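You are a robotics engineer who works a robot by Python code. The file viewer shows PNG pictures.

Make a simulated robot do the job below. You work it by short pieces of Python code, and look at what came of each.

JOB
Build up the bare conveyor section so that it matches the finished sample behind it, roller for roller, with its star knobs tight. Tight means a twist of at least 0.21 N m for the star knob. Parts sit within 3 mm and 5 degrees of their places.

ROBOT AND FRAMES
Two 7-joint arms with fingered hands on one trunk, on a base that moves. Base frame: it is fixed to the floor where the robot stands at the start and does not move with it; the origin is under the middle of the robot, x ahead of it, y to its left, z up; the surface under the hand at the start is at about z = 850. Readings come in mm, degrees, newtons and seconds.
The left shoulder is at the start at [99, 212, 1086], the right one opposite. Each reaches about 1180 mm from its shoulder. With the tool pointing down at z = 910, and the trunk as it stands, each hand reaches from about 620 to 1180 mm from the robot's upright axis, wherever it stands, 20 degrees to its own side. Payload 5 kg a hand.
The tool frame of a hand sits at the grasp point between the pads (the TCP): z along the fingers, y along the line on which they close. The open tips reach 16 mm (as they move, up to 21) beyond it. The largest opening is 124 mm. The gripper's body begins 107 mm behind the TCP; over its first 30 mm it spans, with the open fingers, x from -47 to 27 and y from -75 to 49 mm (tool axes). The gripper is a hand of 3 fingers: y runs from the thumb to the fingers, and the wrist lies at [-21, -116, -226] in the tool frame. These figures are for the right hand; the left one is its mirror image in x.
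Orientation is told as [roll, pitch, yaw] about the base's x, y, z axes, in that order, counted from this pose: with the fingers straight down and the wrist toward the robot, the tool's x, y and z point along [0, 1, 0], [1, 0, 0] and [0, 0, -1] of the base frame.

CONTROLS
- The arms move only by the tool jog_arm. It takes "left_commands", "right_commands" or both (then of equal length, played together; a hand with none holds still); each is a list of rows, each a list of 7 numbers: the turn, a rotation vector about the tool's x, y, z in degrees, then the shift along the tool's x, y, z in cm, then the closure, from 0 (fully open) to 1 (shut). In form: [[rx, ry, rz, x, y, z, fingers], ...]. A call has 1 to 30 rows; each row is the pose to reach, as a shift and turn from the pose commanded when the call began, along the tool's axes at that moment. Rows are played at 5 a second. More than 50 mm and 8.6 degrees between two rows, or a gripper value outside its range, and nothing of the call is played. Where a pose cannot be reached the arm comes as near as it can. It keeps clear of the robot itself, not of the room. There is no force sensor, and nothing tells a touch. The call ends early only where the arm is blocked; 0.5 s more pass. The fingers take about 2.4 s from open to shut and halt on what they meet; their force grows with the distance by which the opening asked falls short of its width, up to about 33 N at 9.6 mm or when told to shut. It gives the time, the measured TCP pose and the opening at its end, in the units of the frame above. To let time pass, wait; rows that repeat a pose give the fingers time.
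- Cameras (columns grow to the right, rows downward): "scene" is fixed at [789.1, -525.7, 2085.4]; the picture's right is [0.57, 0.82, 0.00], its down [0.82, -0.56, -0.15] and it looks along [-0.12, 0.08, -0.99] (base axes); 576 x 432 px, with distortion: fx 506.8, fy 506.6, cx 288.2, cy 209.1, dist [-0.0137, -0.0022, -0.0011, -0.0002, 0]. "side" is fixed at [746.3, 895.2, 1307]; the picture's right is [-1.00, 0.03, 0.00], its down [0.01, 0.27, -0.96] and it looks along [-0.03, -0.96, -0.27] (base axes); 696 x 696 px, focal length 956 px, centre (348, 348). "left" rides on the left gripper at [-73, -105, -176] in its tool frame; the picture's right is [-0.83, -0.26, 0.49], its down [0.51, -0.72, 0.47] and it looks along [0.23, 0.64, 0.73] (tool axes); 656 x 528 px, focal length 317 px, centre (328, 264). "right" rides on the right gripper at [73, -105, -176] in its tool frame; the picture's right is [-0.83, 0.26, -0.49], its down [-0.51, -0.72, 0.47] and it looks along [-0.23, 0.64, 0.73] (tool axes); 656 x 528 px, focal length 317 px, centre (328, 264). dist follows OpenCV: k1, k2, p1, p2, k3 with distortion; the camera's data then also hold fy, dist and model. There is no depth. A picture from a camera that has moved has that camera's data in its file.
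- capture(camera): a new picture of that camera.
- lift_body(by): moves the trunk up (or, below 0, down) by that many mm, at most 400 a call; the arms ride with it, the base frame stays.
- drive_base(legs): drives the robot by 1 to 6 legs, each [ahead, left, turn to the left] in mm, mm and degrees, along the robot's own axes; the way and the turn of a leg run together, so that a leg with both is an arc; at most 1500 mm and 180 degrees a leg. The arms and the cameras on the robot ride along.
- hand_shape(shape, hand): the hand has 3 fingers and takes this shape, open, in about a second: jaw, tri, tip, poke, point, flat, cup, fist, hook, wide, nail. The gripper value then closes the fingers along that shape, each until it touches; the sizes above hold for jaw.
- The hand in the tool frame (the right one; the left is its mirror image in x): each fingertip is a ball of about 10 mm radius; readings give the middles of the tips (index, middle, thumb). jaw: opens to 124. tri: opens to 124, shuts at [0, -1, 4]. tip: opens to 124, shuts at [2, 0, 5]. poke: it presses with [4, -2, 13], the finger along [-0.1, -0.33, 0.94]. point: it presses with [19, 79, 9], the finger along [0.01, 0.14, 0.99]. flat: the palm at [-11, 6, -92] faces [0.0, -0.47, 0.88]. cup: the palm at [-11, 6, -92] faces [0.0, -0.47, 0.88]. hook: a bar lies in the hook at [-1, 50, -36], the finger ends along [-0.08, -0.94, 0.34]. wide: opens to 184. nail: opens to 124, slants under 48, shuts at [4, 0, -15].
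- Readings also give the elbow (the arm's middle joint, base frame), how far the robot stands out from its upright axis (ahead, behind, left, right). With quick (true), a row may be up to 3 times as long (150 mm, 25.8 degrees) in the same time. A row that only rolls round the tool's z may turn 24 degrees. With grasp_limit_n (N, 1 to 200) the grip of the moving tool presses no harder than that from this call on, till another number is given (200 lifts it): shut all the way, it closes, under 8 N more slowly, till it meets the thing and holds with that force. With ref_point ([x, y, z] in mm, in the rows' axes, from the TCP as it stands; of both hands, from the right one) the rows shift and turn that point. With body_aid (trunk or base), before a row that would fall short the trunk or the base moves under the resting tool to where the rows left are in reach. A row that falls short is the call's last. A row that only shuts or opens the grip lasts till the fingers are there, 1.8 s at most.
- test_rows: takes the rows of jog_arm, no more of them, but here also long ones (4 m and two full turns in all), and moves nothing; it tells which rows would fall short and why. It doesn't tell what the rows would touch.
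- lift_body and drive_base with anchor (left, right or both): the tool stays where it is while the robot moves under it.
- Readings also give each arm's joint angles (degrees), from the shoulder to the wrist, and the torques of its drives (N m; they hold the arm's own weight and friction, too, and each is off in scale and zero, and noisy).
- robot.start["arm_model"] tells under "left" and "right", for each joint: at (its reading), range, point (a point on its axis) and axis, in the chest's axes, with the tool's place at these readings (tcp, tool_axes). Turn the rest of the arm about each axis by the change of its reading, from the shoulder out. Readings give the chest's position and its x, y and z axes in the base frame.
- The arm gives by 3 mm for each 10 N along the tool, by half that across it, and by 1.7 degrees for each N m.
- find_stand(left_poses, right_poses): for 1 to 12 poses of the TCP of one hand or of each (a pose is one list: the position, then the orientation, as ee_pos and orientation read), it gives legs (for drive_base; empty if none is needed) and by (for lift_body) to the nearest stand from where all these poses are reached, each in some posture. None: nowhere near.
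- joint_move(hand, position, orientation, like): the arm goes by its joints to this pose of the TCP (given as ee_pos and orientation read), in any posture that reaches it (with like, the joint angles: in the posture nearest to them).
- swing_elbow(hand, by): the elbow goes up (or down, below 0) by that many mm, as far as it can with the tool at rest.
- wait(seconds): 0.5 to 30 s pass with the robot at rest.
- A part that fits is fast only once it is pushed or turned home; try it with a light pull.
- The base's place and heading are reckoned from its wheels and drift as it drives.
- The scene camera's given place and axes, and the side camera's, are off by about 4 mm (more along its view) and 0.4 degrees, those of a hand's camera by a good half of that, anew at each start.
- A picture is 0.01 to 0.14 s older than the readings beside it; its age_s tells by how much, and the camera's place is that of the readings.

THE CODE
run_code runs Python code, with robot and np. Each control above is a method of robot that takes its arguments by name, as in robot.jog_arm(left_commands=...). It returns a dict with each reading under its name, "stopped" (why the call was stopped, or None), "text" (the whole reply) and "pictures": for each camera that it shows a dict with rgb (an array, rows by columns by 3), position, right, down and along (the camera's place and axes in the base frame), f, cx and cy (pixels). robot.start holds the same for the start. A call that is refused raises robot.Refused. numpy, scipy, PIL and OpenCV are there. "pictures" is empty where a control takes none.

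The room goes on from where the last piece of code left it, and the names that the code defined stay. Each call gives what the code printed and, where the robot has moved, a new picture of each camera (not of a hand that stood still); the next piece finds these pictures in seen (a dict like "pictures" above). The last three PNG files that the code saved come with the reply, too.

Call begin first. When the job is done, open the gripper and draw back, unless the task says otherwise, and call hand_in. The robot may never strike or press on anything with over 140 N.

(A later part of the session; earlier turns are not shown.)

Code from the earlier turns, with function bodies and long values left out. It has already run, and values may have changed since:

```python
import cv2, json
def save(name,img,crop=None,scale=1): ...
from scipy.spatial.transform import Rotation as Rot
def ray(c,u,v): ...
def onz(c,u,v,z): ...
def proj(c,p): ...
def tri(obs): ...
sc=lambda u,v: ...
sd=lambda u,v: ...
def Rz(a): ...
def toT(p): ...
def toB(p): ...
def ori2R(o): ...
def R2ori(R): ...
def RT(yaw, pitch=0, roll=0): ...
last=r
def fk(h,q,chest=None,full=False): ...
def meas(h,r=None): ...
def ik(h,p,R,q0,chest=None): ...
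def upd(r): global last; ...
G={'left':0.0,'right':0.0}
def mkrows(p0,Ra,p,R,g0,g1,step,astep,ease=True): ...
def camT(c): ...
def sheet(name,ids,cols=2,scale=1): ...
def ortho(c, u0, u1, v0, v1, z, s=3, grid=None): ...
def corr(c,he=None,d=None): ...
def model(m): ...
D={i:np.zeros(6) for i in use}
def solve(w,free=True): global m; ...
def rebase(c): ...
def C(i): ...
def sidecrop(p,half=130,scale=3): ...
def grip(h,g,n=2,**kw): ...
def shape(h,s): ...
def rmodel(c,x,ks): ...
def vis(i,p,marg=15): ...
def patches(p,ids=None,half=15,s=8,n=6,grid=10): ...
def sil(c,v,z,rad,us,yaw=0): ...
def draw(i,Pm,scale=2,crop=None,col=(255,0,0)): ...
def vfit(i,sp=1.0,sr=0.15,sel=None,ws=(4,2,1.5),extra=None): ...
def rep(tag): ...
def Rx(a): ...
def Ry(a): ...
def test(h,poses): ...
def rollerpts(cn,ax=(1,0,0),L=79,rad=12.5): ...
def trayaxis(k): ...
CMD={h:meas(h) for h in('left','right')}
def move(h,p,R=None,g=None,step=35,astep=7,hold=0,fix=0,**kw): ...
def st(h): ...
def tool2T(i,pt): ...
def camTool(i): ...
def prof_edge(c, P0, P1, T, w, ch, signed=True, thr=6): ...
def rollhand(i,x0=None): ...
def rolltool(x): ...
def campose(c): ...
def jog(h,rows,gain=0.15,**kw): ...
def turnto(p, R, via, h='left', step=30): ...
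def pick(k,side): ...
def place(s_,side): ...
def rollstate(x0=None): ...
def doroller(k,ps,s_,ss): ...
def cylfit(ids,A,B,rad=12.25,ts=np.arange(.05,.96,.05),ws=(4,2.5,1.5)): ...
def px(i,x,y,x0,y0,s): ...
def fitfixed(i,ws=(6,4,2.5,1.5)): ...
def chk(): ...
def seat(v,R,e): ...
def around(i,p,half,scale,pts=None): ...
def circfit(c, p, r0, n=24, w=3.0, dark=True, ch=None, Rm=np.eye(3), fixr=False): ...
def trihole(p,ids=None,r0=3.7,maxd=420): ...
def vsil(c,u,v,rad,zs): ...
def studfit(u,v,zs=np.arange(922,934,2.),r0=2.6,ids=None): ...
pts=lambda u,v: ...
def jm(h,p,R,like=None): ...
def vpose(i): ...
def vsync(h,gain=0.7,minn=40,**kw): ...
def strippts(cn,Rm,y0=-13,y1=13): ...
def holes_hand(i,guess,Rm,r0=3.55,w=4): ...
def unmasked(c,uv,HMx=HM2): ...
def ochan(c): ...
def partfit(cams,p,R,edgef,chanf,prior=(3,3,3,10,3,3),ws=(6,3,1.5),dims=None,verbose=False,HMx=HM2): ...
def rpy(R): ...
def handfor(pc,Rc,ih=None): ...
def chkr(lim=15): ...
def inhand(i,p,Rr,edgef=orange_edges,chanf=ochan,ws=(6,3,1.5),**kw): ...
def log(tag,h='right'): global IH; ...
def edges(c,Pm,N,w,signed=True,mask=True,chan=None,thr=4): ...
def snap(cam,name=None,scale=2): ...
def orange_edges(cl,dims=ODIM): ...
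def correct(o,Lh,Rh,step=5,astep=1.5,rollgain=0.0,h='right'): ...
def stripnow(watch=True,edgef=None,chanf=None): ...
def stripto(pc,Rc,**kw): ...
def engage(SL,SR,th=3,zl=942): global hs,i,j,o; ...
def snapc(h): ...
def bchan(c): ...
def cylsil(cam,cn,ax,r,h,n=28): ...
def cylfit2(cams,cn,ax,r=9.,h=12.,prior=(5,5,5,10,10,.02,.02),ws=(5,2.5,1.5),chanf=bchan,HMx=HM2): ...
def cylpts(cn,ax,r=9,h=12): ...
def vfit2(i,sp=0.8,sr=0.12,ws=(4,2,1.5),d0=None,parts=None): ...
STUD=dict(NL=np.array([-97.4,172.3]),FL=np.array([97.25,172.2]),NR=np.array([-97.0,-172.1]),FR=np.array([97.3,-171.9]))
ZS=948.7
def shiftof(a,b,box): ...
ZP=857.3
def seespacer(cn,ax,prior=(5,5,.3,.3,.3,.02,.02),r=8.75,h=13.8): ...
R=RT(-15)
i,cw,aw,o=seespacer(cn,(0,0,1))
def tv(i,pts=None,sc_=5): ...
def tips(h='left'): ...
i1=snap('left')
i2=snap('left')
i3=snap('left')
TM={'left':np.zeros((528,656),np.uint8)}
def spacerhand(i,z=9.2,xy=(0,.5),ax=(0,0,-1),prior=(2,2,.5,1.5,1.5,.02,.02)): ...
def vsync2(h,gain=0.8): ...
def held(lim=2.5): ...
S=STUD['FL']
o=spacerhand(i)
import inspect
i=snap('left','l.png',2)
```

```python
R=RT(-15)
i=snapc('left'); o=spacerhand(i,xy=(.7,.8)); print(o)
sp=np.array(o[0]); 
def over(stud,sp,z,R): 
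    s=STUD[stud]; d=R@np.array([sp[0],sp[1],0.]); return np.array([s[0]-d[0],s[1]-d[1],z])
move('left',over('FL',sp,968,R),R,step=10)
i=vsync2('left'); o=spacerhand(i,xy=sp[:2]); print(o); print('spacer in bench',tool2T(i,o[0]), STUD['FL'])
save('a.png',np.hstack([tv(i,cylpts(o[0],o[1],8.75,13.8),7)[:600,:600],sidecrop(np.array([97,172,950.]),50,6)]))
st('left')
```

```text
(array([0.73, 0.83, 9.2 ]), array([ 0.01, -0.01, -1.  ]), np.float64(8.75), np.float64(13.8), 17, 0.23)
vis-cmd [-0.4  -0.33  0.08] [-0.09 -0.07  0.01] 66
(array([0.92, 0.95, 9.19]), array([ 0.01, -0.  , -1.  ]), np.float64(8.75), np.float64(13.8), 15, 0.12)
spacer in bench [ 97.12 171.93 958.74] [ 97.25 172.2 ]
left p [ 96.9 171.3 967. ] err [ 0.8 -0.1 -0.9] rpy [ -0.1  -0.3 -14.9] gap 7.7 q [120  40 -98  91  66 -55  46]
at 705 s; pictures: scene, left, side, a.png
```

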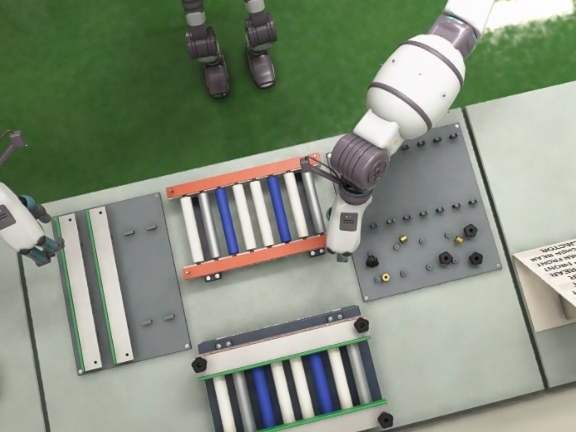

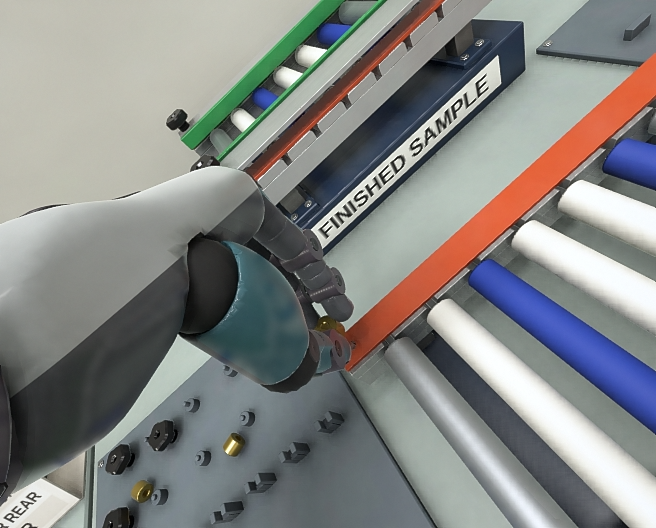

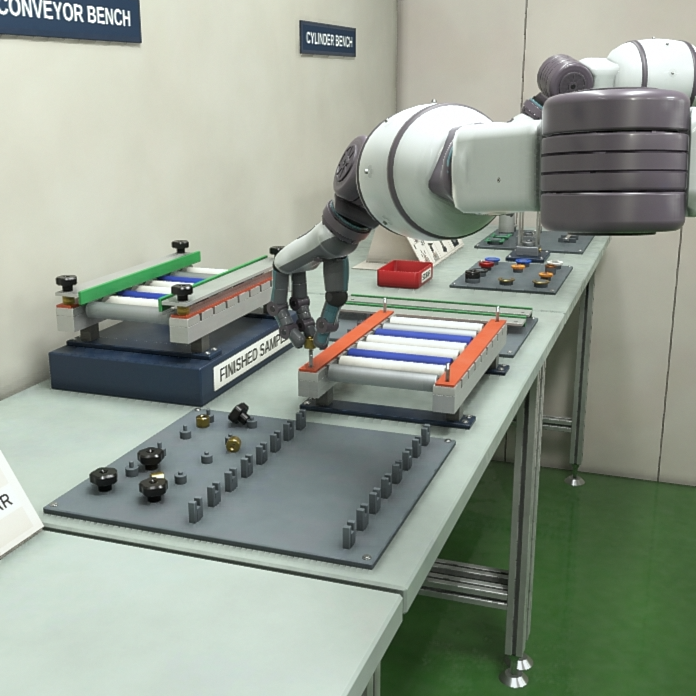

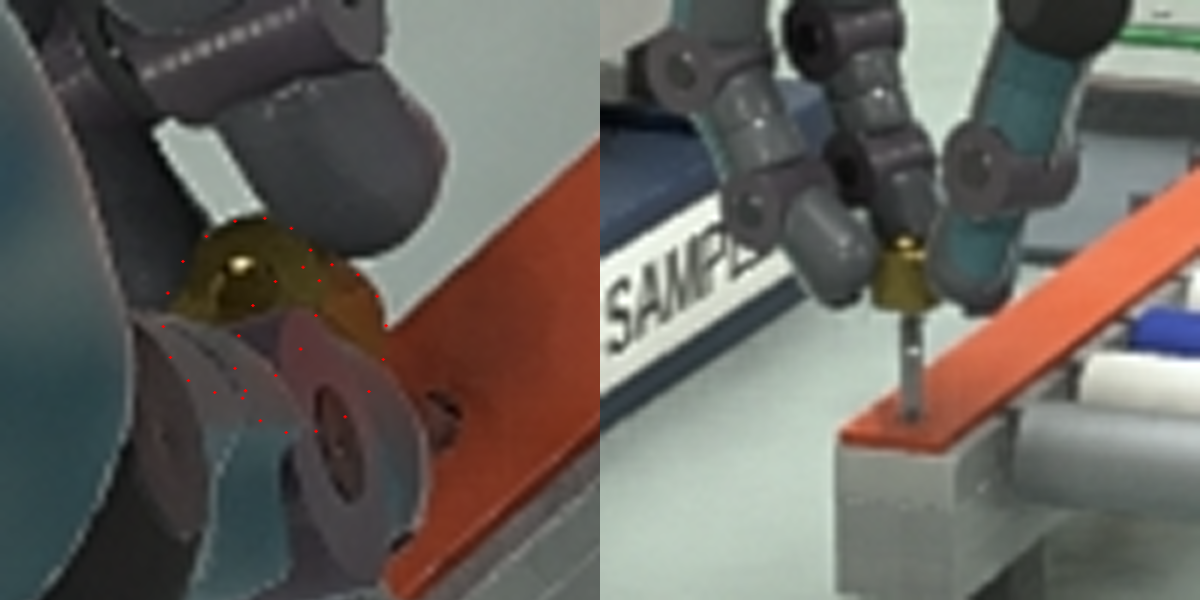

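```python
sp=np.array(o[0])
move('left',over('FL',sp,961,R),R,step=3,gain=0)
i=snapc('left'); o=spacerhand(i,xy=sp[:2],prior=(2,2,2,3,3,.02,.02)); print(o); st('left')
save('a.png',np.hstack([tv(i,cylpts(sp,(0,0,-1),8.75,13.8),7)[:600,:600],sidecrop(np.array([97,172,950.]),50,6)]))
```

```text
(array([0.95, 0.94, 9.26]), array([ 0.02, -0.01, -1.  ]), np.float64(8.75), np.float64(13.8), 14, 0.14)
left p [ 97.3 172.3 961.1] err [1.2 0.7 0.1] rpy [ -0.1  -0.3 -14.9] gap 7.7 q [120  40 -98  91  65 -54  46]
at 706 s; pictures: scene, left, side, a.png
```

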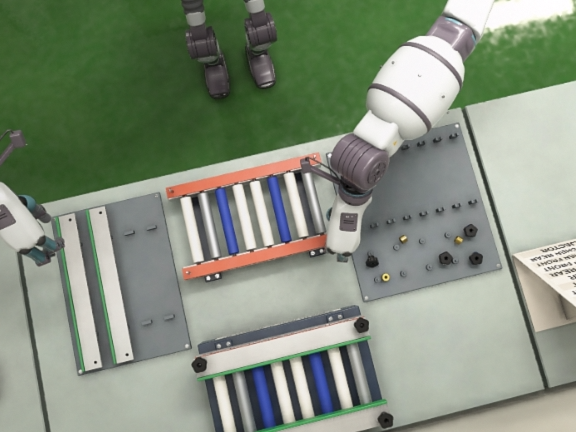

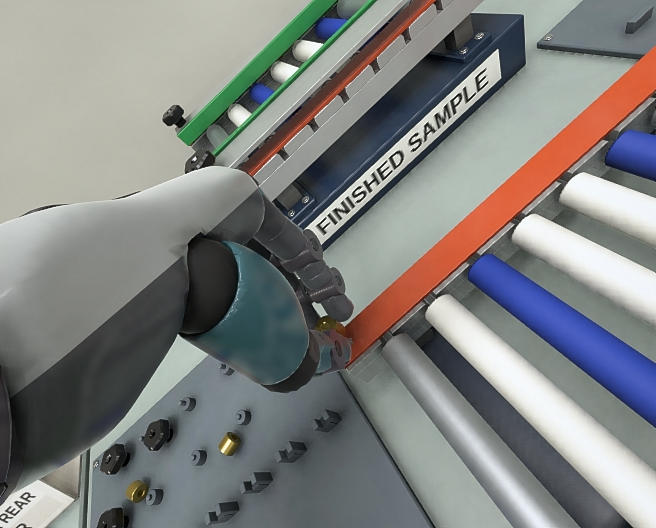

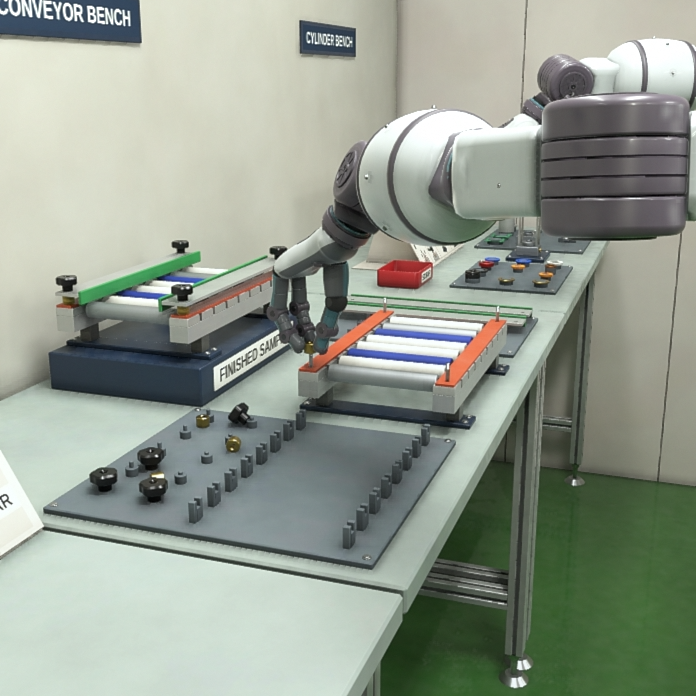

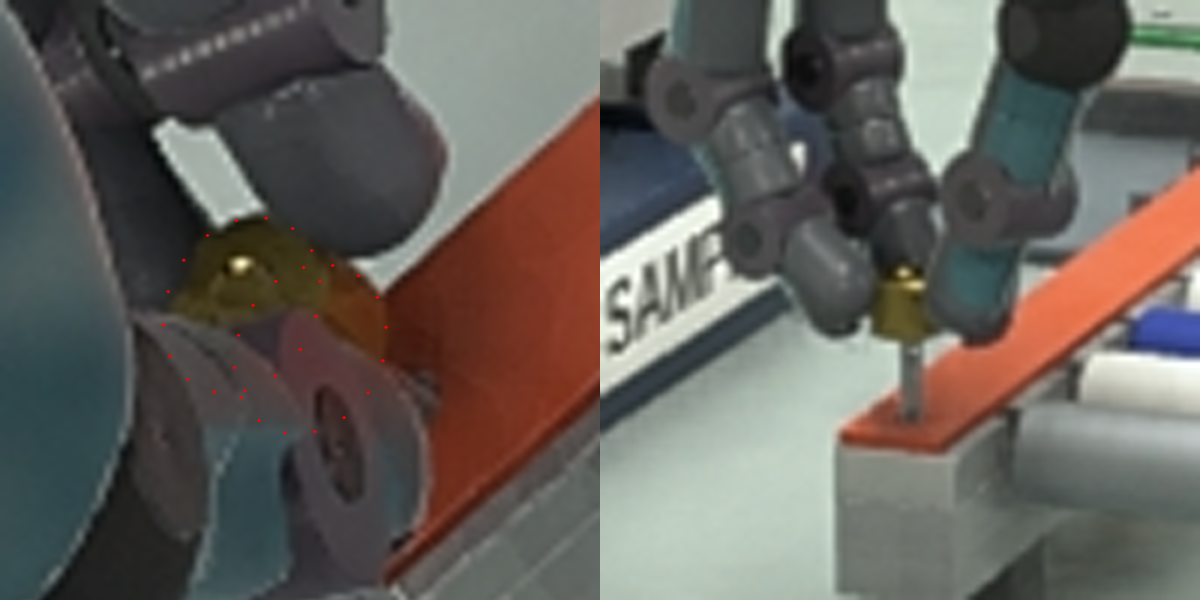

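```python
move('left',over('FL',sp,941,R),R,step=5,gain=0)
i=snapc('left'); o=spacerhand(i,xy=sp[:2],prior=(2,2,2,3,3,.02,.02)); print(o); st('left')
a=np.hstack([tv(i,cylpts(sp,(0,0,-1),8.75,13.8),7)[:600,:600],sidecrop(np.array([97,172,950.]),50,6)])
if abs(o[0][2]-9.2)<1.5:
    grip('left',0.79,3)
    move('left',over('FL',sp,985,R),R,step=15)
    i=snapc('left')
    a=np.vstack([a,np.hstack([around(i,np.array([97,172,930.]),50,6),sidecrop(np.array([97,172,950.]),50,6)])])
save('a.png',a)
```

```text
(array([0.95, 0.48, 8.97]), array([-0.  ,  0.02, -1.  ]), np.float64(8.75), np.float64(13.8), 14, 0.22)
left p [ 97.2 172.2 940.4] err [ 1.1  0.7 -0.6] rpy [ -0.1  -0.3 -14.9] gap 7.7 q [118  40 -98  91  64 -53  46]
at 710 s; pictures: scene, left, side, a.png
```

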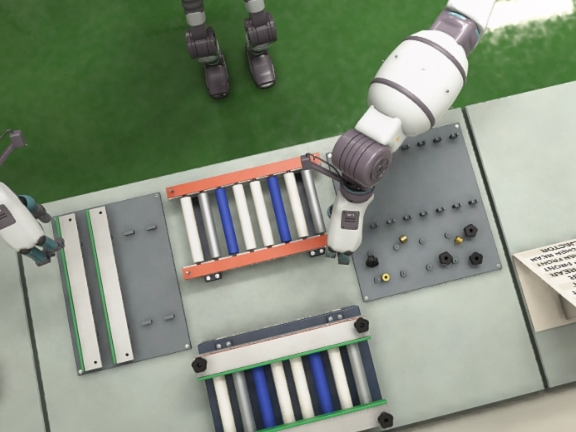

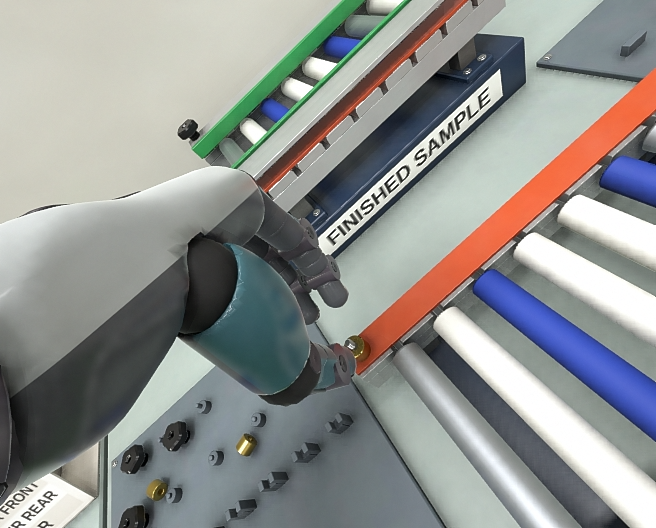

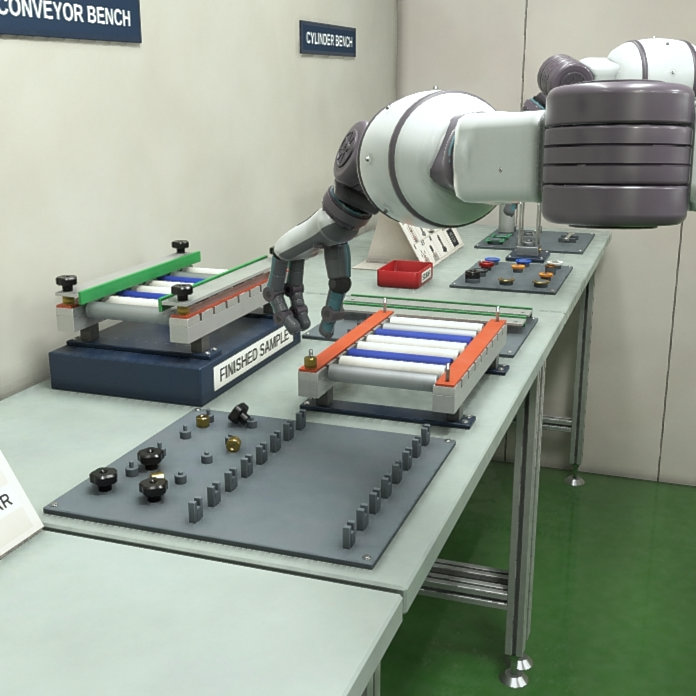

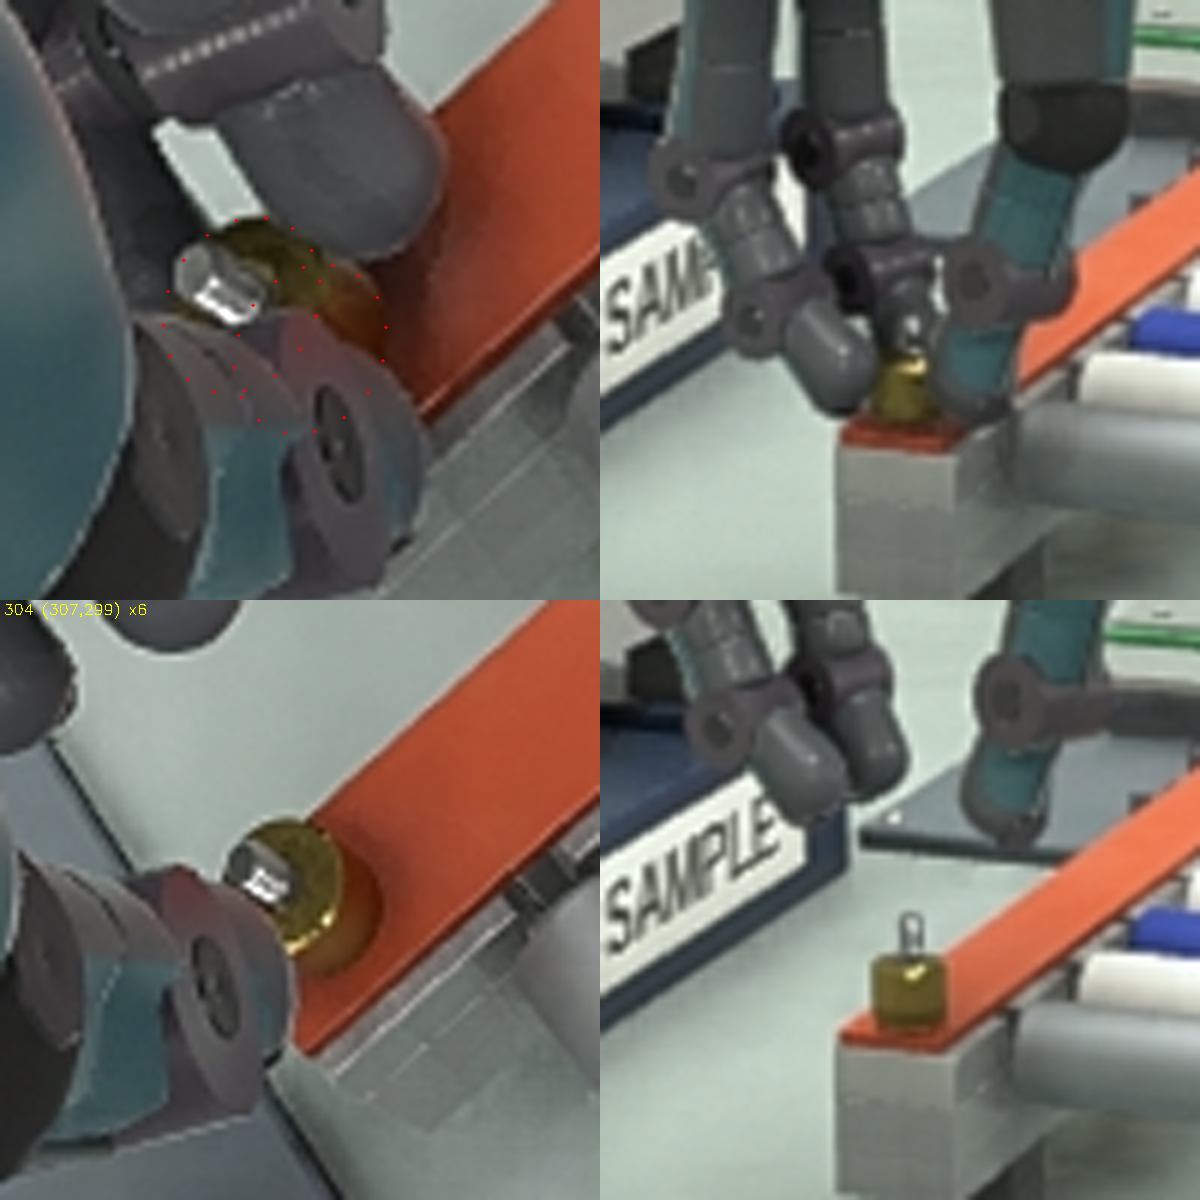

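```python
print(tips())
R=RT(0); S1=np.array([214.8,274.8,ZP+6.9])
move('left',np.array([150,270,990.]),R,step=30)
move('left',S1+R@[22,0,0]+[0,0,52],R,step=25)
i,cn,ax,o=seespacer(S1,(0,0,1)); print(cn,ax,o)
save('a.png',np.hstack([around(i,cn,75,4,cylpts(cn,ax,8.75,13.8)),ortho(C(i),140,260,215,335,ZP+8,5,grid=10)]))
print(tips())
```

```text
(26.4, [[-13.1, 23.3, 4.7], [12.3, 21.9, 4.5], [0.5, -24.7, 4.2]])
[214.54 274.01 864.14] [-0. -0.  1.] (array([-23.05,  -0.35,  51.93]), array([ 0., -0., -1.]), np.float64(8.74), np.float64(13.8), 35, 0.26)
(26.5, [[-13.1, 23.3, 4.7], [12.3, 21.9, 4.5], [0.5, -24.7, 4.2]])
at 713 s; pictures: scene, left, side, a.png
```

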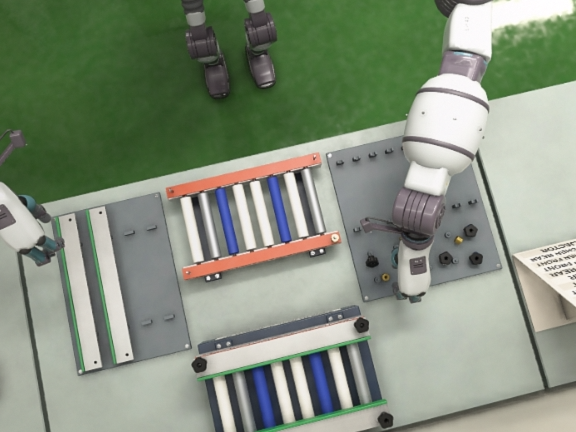

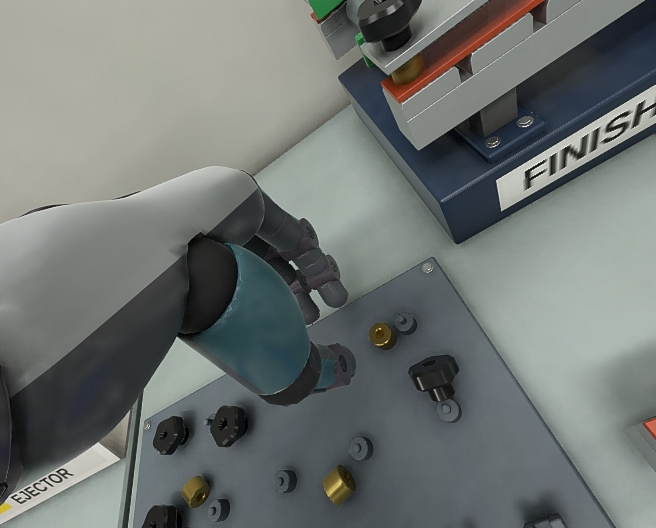

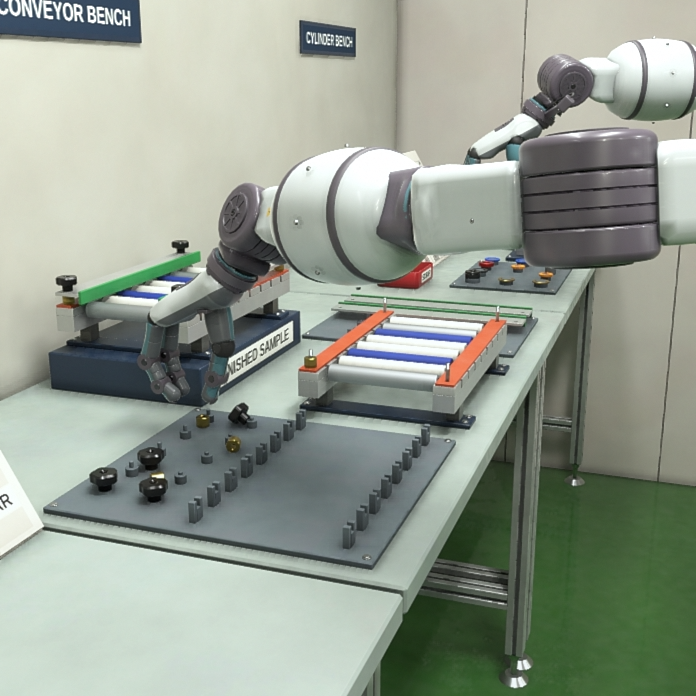

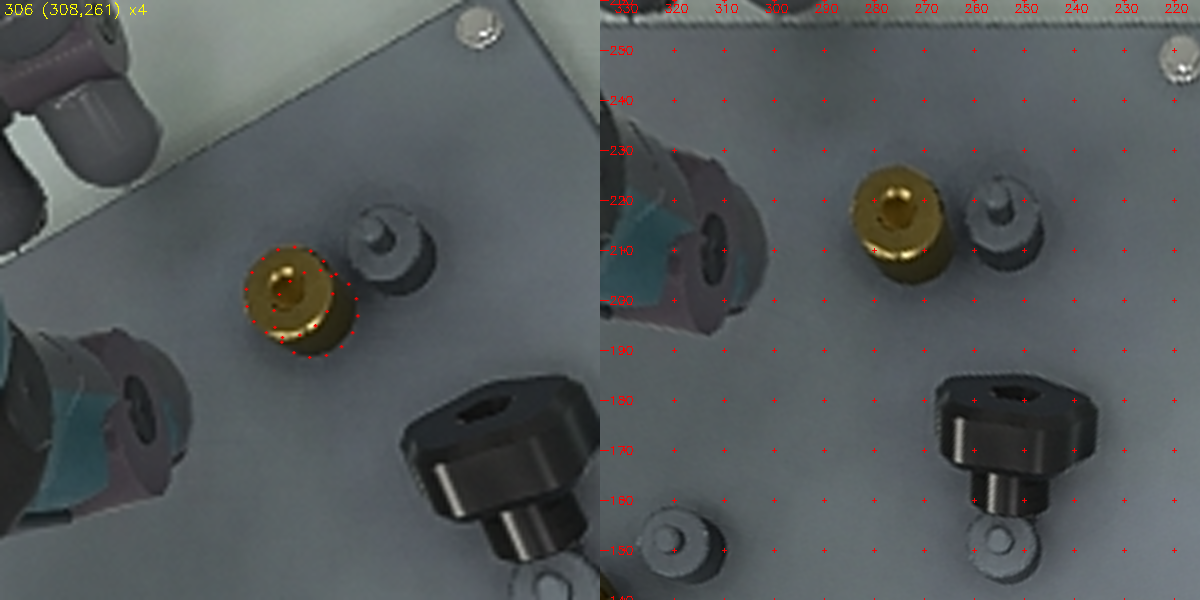

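```python
R=RT(0); c2=cn.copy()
tp=np.array([c2[0],c2[1],0])-R@np.array([.3,-.3,0])
move('left',[tp[0],tp[1],895],R,step=15)
move('left',[tp[0],tp[1],873.5],R,step=6,gain=0)
st('left'); i0=snap('left')
grip('left',1.0,4,grasp_limit_n=8); print(tips())
move('left',[tp[0],tp[1],880],R,step=4,gain=0); print(tips())
i=snapc('left'); o=spacerhand(i,xy=(.7,.8)); print(o)
save('a.png',np.hstack([tv(i0,None,6),tv(i,cylpts(o[0],o[1],8.75,13.8),6)]))
```

```text
left p [214.5 273.5 874.4] err [-0.3 -0.3  0.9] rpy [-0.1  0.1  0.1] gap 26.5 q [112  33 -98  65  66 -49  44]
(9.8, [[-11.6, 15.2, 4.8], [12.6, 11.8, 4.3], [0.1, -14.4, 2.6]])
(9.9, [[-12.3, 13.7, 5.5], [11.7, 11.4, 4.1], [-1.2, -14.6, 2.5]])
(array([-1.12,  1.3 ,  9.22]), array([-0.,  0., -1.]), np.float64(8.75), np.float64(13.8), 19, 0.37)
at 718 s; pictures: scene, left, side, a.png
```

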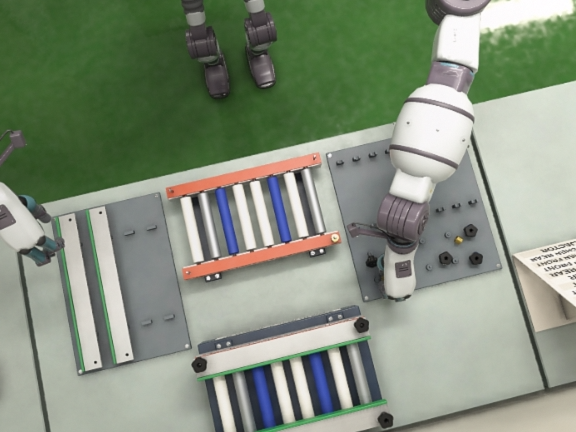

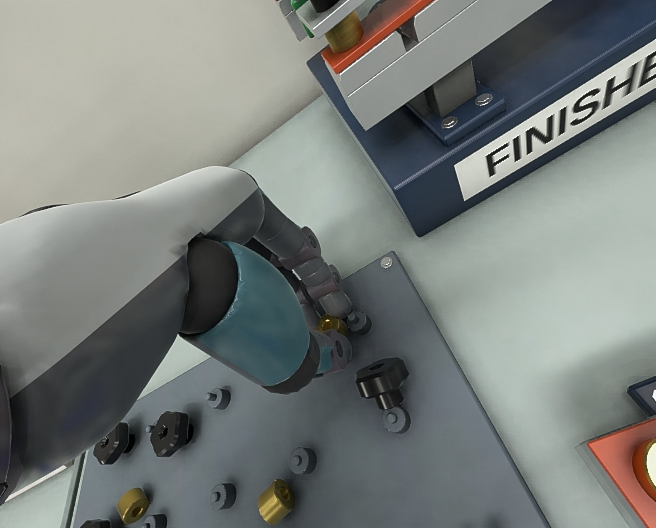

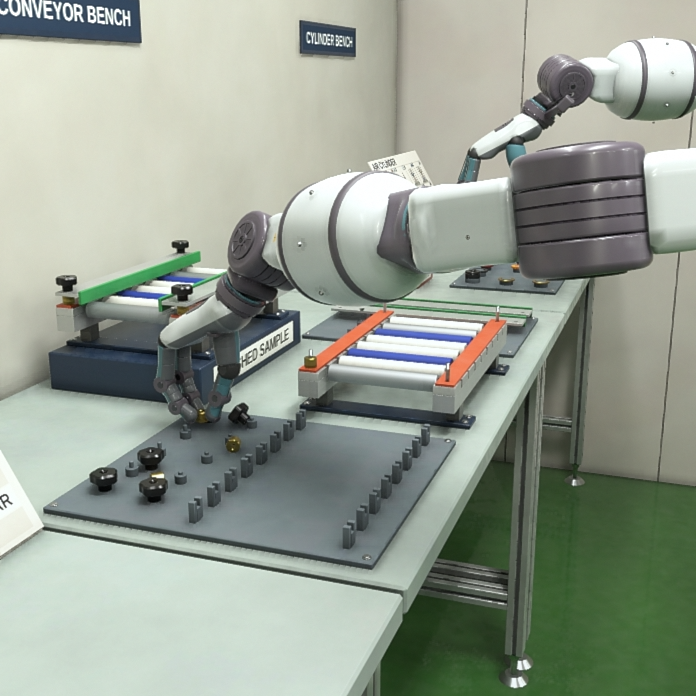

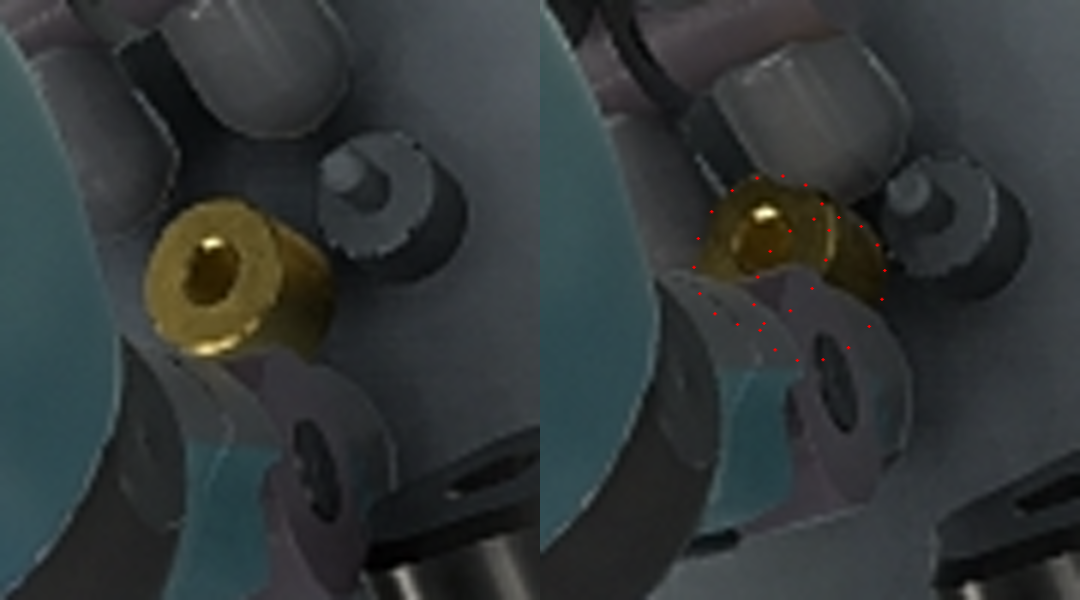

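```python
def carry_spacer(stud,yaw,via=None):
    p,R0=CMD['left']; R=RT(yaw)
    move('left',[p[0],p[1],905],R0,step=8); print('gap',tips()[0])
    move('left',[p[0],p[1],1000],R0,step=20); print('gap',tips()[0])
    s=STUD[stud]
    move('left',[s[0],s[1]+30,1000],R,step=25,astep=3); print('gap',tips()[0])
    move('left',[s[0],s[1]+30,975],R,step=12)
    i=vsync2('left'); o=spacerhand(i,xy=(0,.8)); print(o)
    top=np.array([s[0],s[1],ZS]); t=np.linspace(0,2*np.pi,10,endpoint=False)
    ring=np.c_[s[0]+2.85*np.cos(t),s[1]+2.85*np.sin(t),np.full(10,ZS-1)]
    a=np.hstack([tv(i,cylpts(o[0],o[1],8.75,13.8),6)[:540,:540],around(i,top,27,10,np.vstack([ring,top,ring-[0,0,25]]))])
    return i,o,a
i,o,a=carry_spacer('FR',-15); R=RT(-15); save('a.png',a); st('left')
```

```text
gap 9.7
gap 9.7
gap 8.1
vis-cmd [-0.66 -0.61 -0.25] [0.17 0.02 0.01] 50
(array([-1.66,  1.19,  9.26]), array([ 0., -0., -1.]), np.float64(8.75), np.float64(13.8), 19, 0.18)
left p [  96.8 -140.8  973.4] err [ 0.1  1.4 -1.2] rpy [  0.2   0.1 -15. ] gap 8.1 q [120   8 -98  73  63 -62  60]
at 726 s; pictures: scene, left, side, a.png
```

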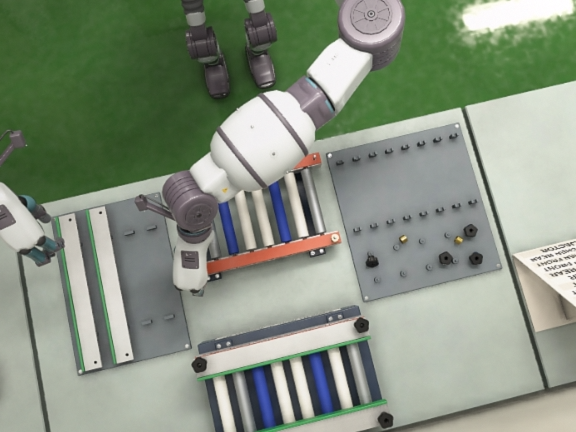

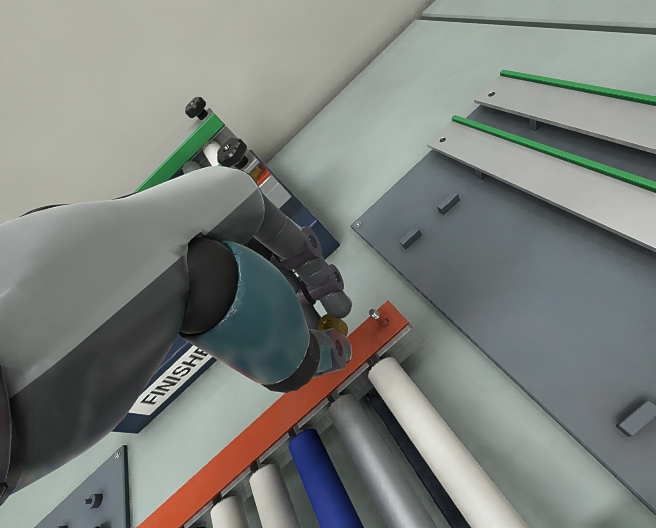

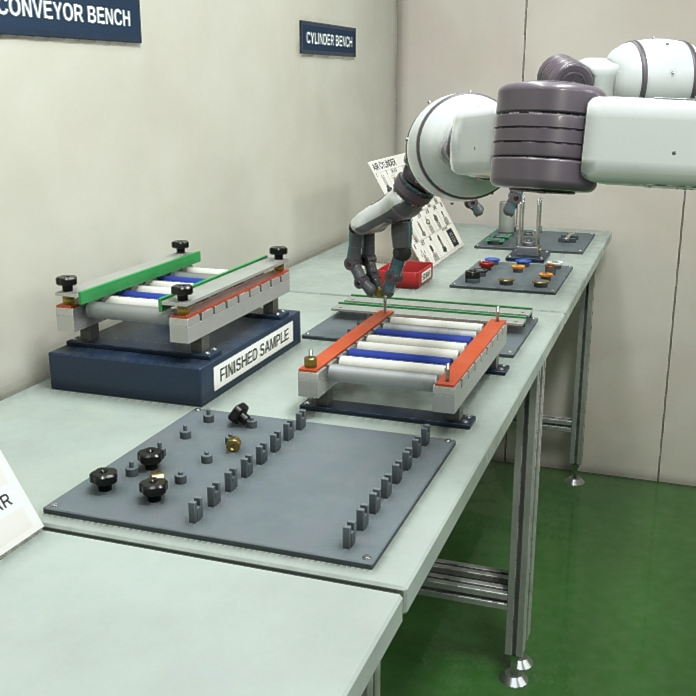

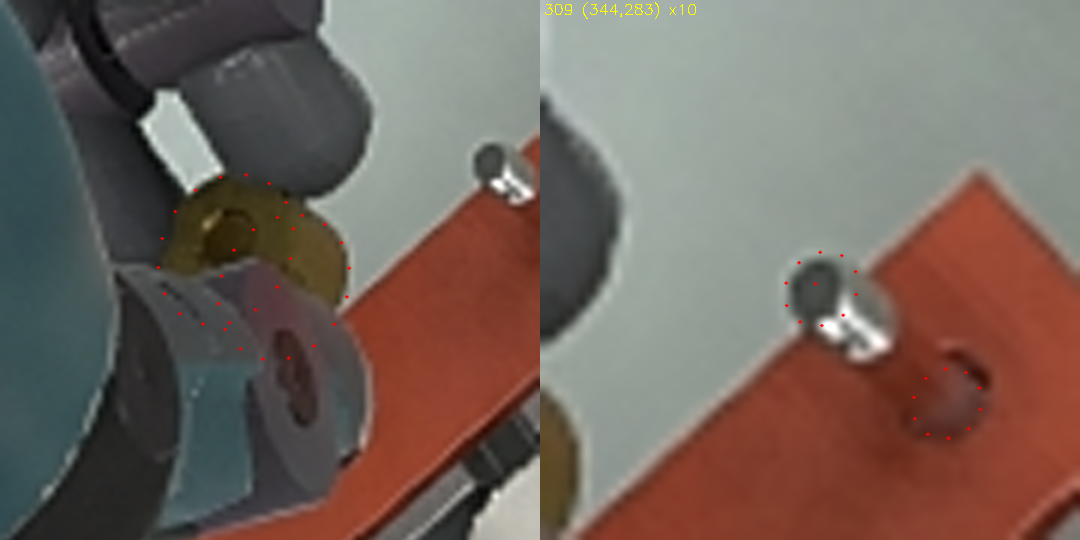

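```python
def ringpts(c,ax,r,n=12):
    ax=np.array(ax,float); a=np.cross(ax,[.3,.5,.8]); a/=np.linalg.norm(a); b=np.cross(ax,a); t=np.linspace(0,2*np.pi,n,endpoint=False)[:,None]
    return np.array(c)+r*(np.cos(t)*a+np.sin(t)*b)
def tvz(i,o,s=12):
    c=camTool(i); top=o[0]+6.9*np.array(o[1])*(1 if o[1][2]<0 else -1)
    im=draw(c,np.vstack([cylpts(o[0],o[1],8.75,13.8),ringpts(top,o[1],3.6)]),s,(305,305,355,355))
    return np.clip((im/255.)**0.7*255,0,255).astype(np.uint8)
sp=np.array(o[0])
move('left',over('FR',sp,968,R),R,step=10)
i=vsync2('left'); o=spacerhand(i,xy=sp[:2]); print(o); print('spacer in bench',tool2T(i,o[0]), STUD['FR'])
oo=cylfit2([camTool(i0)],(0,0,9.2),(0,0,-1),8.75,13.8,prior=(3,3,.5,.5,.5,.02,.02),ws=(5,3,2,1.5),HMx=TM); print(oo)
save('a.png',np.hstack([tvz(i,o),tvz(i0,oo),sidecrop(np.array([97,-172,950.]),30,10)]))
```

```text
vis-cmd [ 0.31 -0.56 -0.25] [-0.05 -0.11  0.03] 43
(array([-1.63,  1.17,  9.23]), array([-0., -0., -1.]), np.float64(8.75), np.float64(13.8), 17, 0.21)
spacer in bench [  97.91 -172.49  958.44] [  97.3 -171.9]
(array([0.96, 0.11, 9.16]), array([ 0.,  0., -1.]), np.float64(8.75), np.float64(13.8), 17, 0.12)
at 727 s; pictures: scene, left, side, a.png
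```

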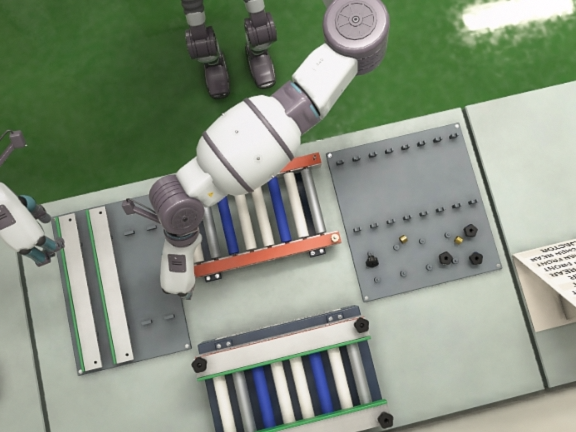

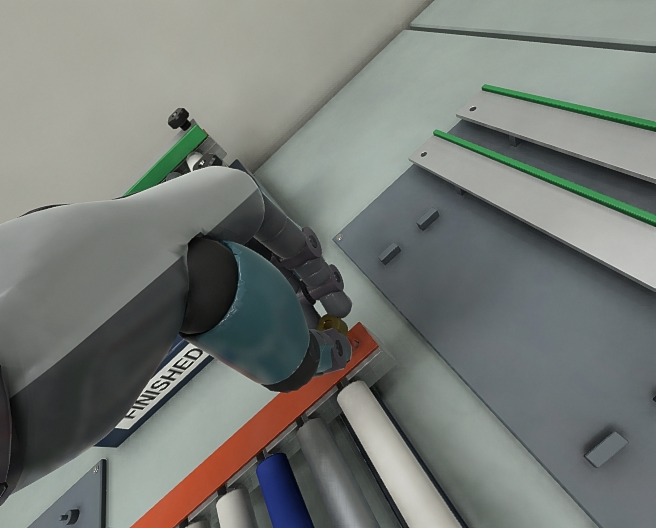

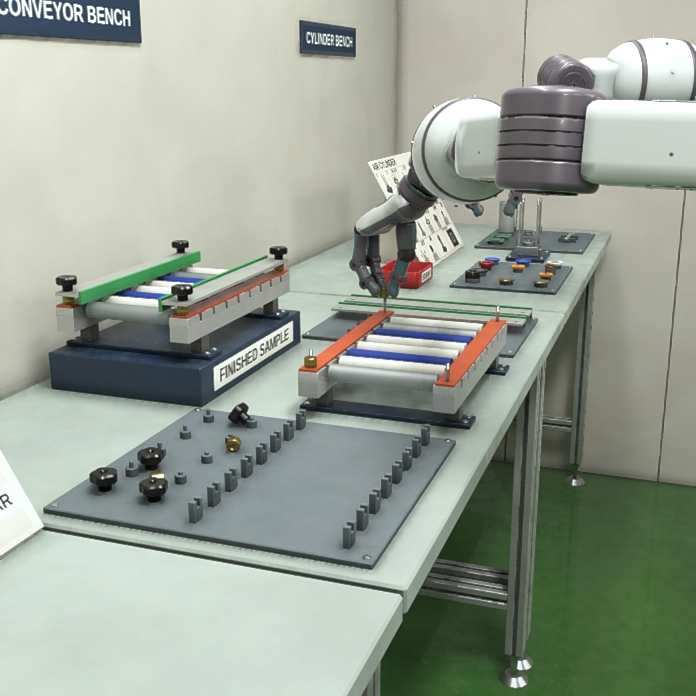

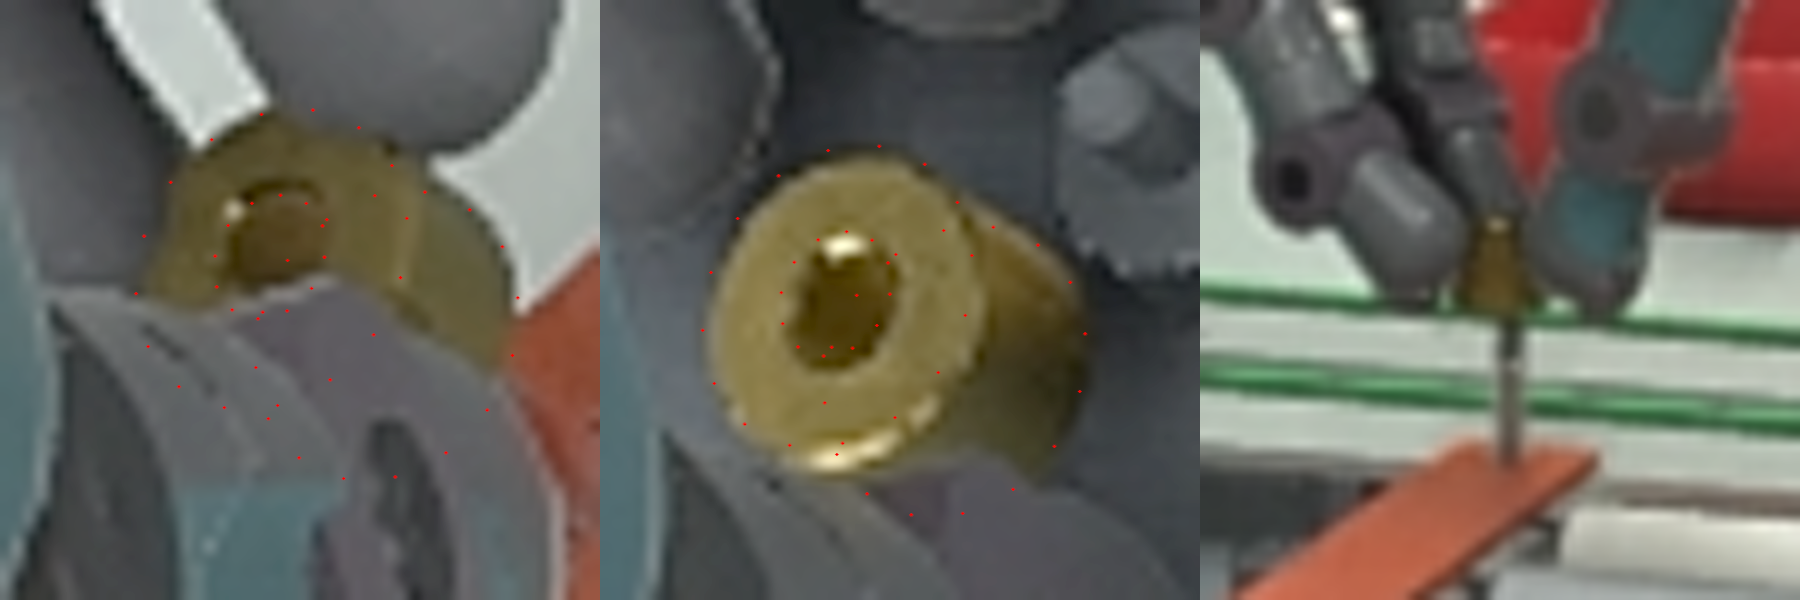

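```python
def seat_spacer(stud,sp,R,o0):
    s=STUD[stud]
    move('left',over(stud,sp,961,R),R,step=3,gain=0)
    i=snapc('left'); o=spacerhand(i,xy=o0[0][:2],prior=(2,2,2,3,3,.02,.02)); print(o); st('left')
    a=np.hstack([tvz(i,o0),sidecrop(np.array([s[0],s[1],950.]),30,10)])
    top=lambda o:o[0]+6.9*o[1]; bot=lambda o:o[0]-6.9*o[1]
    c=camTool(i); sh=max(np.linalg.norm(proj(c,f(o))-proj(c,f(o0))) for f in (top,bot)); print('shift px',sh)
    if sh>1.3: return False,a
    move('left',over(stud,sp,941,R),R,step=5,gain=0)
    i=snapc('left'); o=spacerhand(i,xy=o0[0][:2],prior=(2,2,2,3,3,.02,.02)); print(o); st('left')
    a=np.hstack([a,tvz(i,o0)])
    if abs(o[0][2]-o0[0][2])>1.8: return False,a
    grip('left',0.79,3)
    move('left',over(stud,sp,990,R)+[0,0,0],R,step=15)
    i=snapc('left')
    b=np.hstack([around(i,np.array([s[0],s[1],930.]),50,6),sidecrop(np.array([s[0],s[1],940.]),30,10),np.zeros((600,600,3),np.uint8)])
    return True,np.vstack([a,b])
sp=np.array([-1.9,1.5])
move('left',over('FR',sp,971,R)+[-1,1,0],R,step=10)
move('left',over('FR',sp,967.5,R),R,step=10)
i=vsync2('left'); o=spacerhand(i,xy=sp[:2]); print(o); e=tool2T(i,[sp[0],sp[1],16])[:2]-STUD['FR']; print('err',e)
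if np.linalg.norm(e)<0.9:
    ok,a=seat_spacer('FR',sp,R,o); print(ok); save('a.png',a)
```

```text
vis-cmd [-0.48 -0.41 -0.25] [-0.08  0.07  0.01] 43
(array([-1.75,  1.11,  9.23]), array([-0., -0., -1.]), np.float64(8.75), np.float64(13.8), 16, 0.27)
err [-0.49 -0.48]
(array([-1.79,  1.02,  9.34]), array([-0.01,  0.  , -1.  ]), np.float64(8.75), np.float64(13.8), 14, 0.26)
left p [  97.2 -170.   961.3] err [ 0.8 -0.3  0.3] rpy [ -0.2   0.3 -15. ] gap 8.1 q [119   5 -98  70  62 -62  60]
shift px 0.23591168171956292
(array([-1.85,  0.89,  9.45]), array([-0.01,  0.01, -1.  ]), np.float64(8.75), np.float64(13.8), 15, 0.49)
left p [  97.7 -168.   941.7] err [1.3 1.7 0.7] rpy [  0.2   0.2 -15.1] gap 8.0 q [118   4 -99  70  61 -61  61]
True
at 733 s; pictures: scene, left, side, a.png
```

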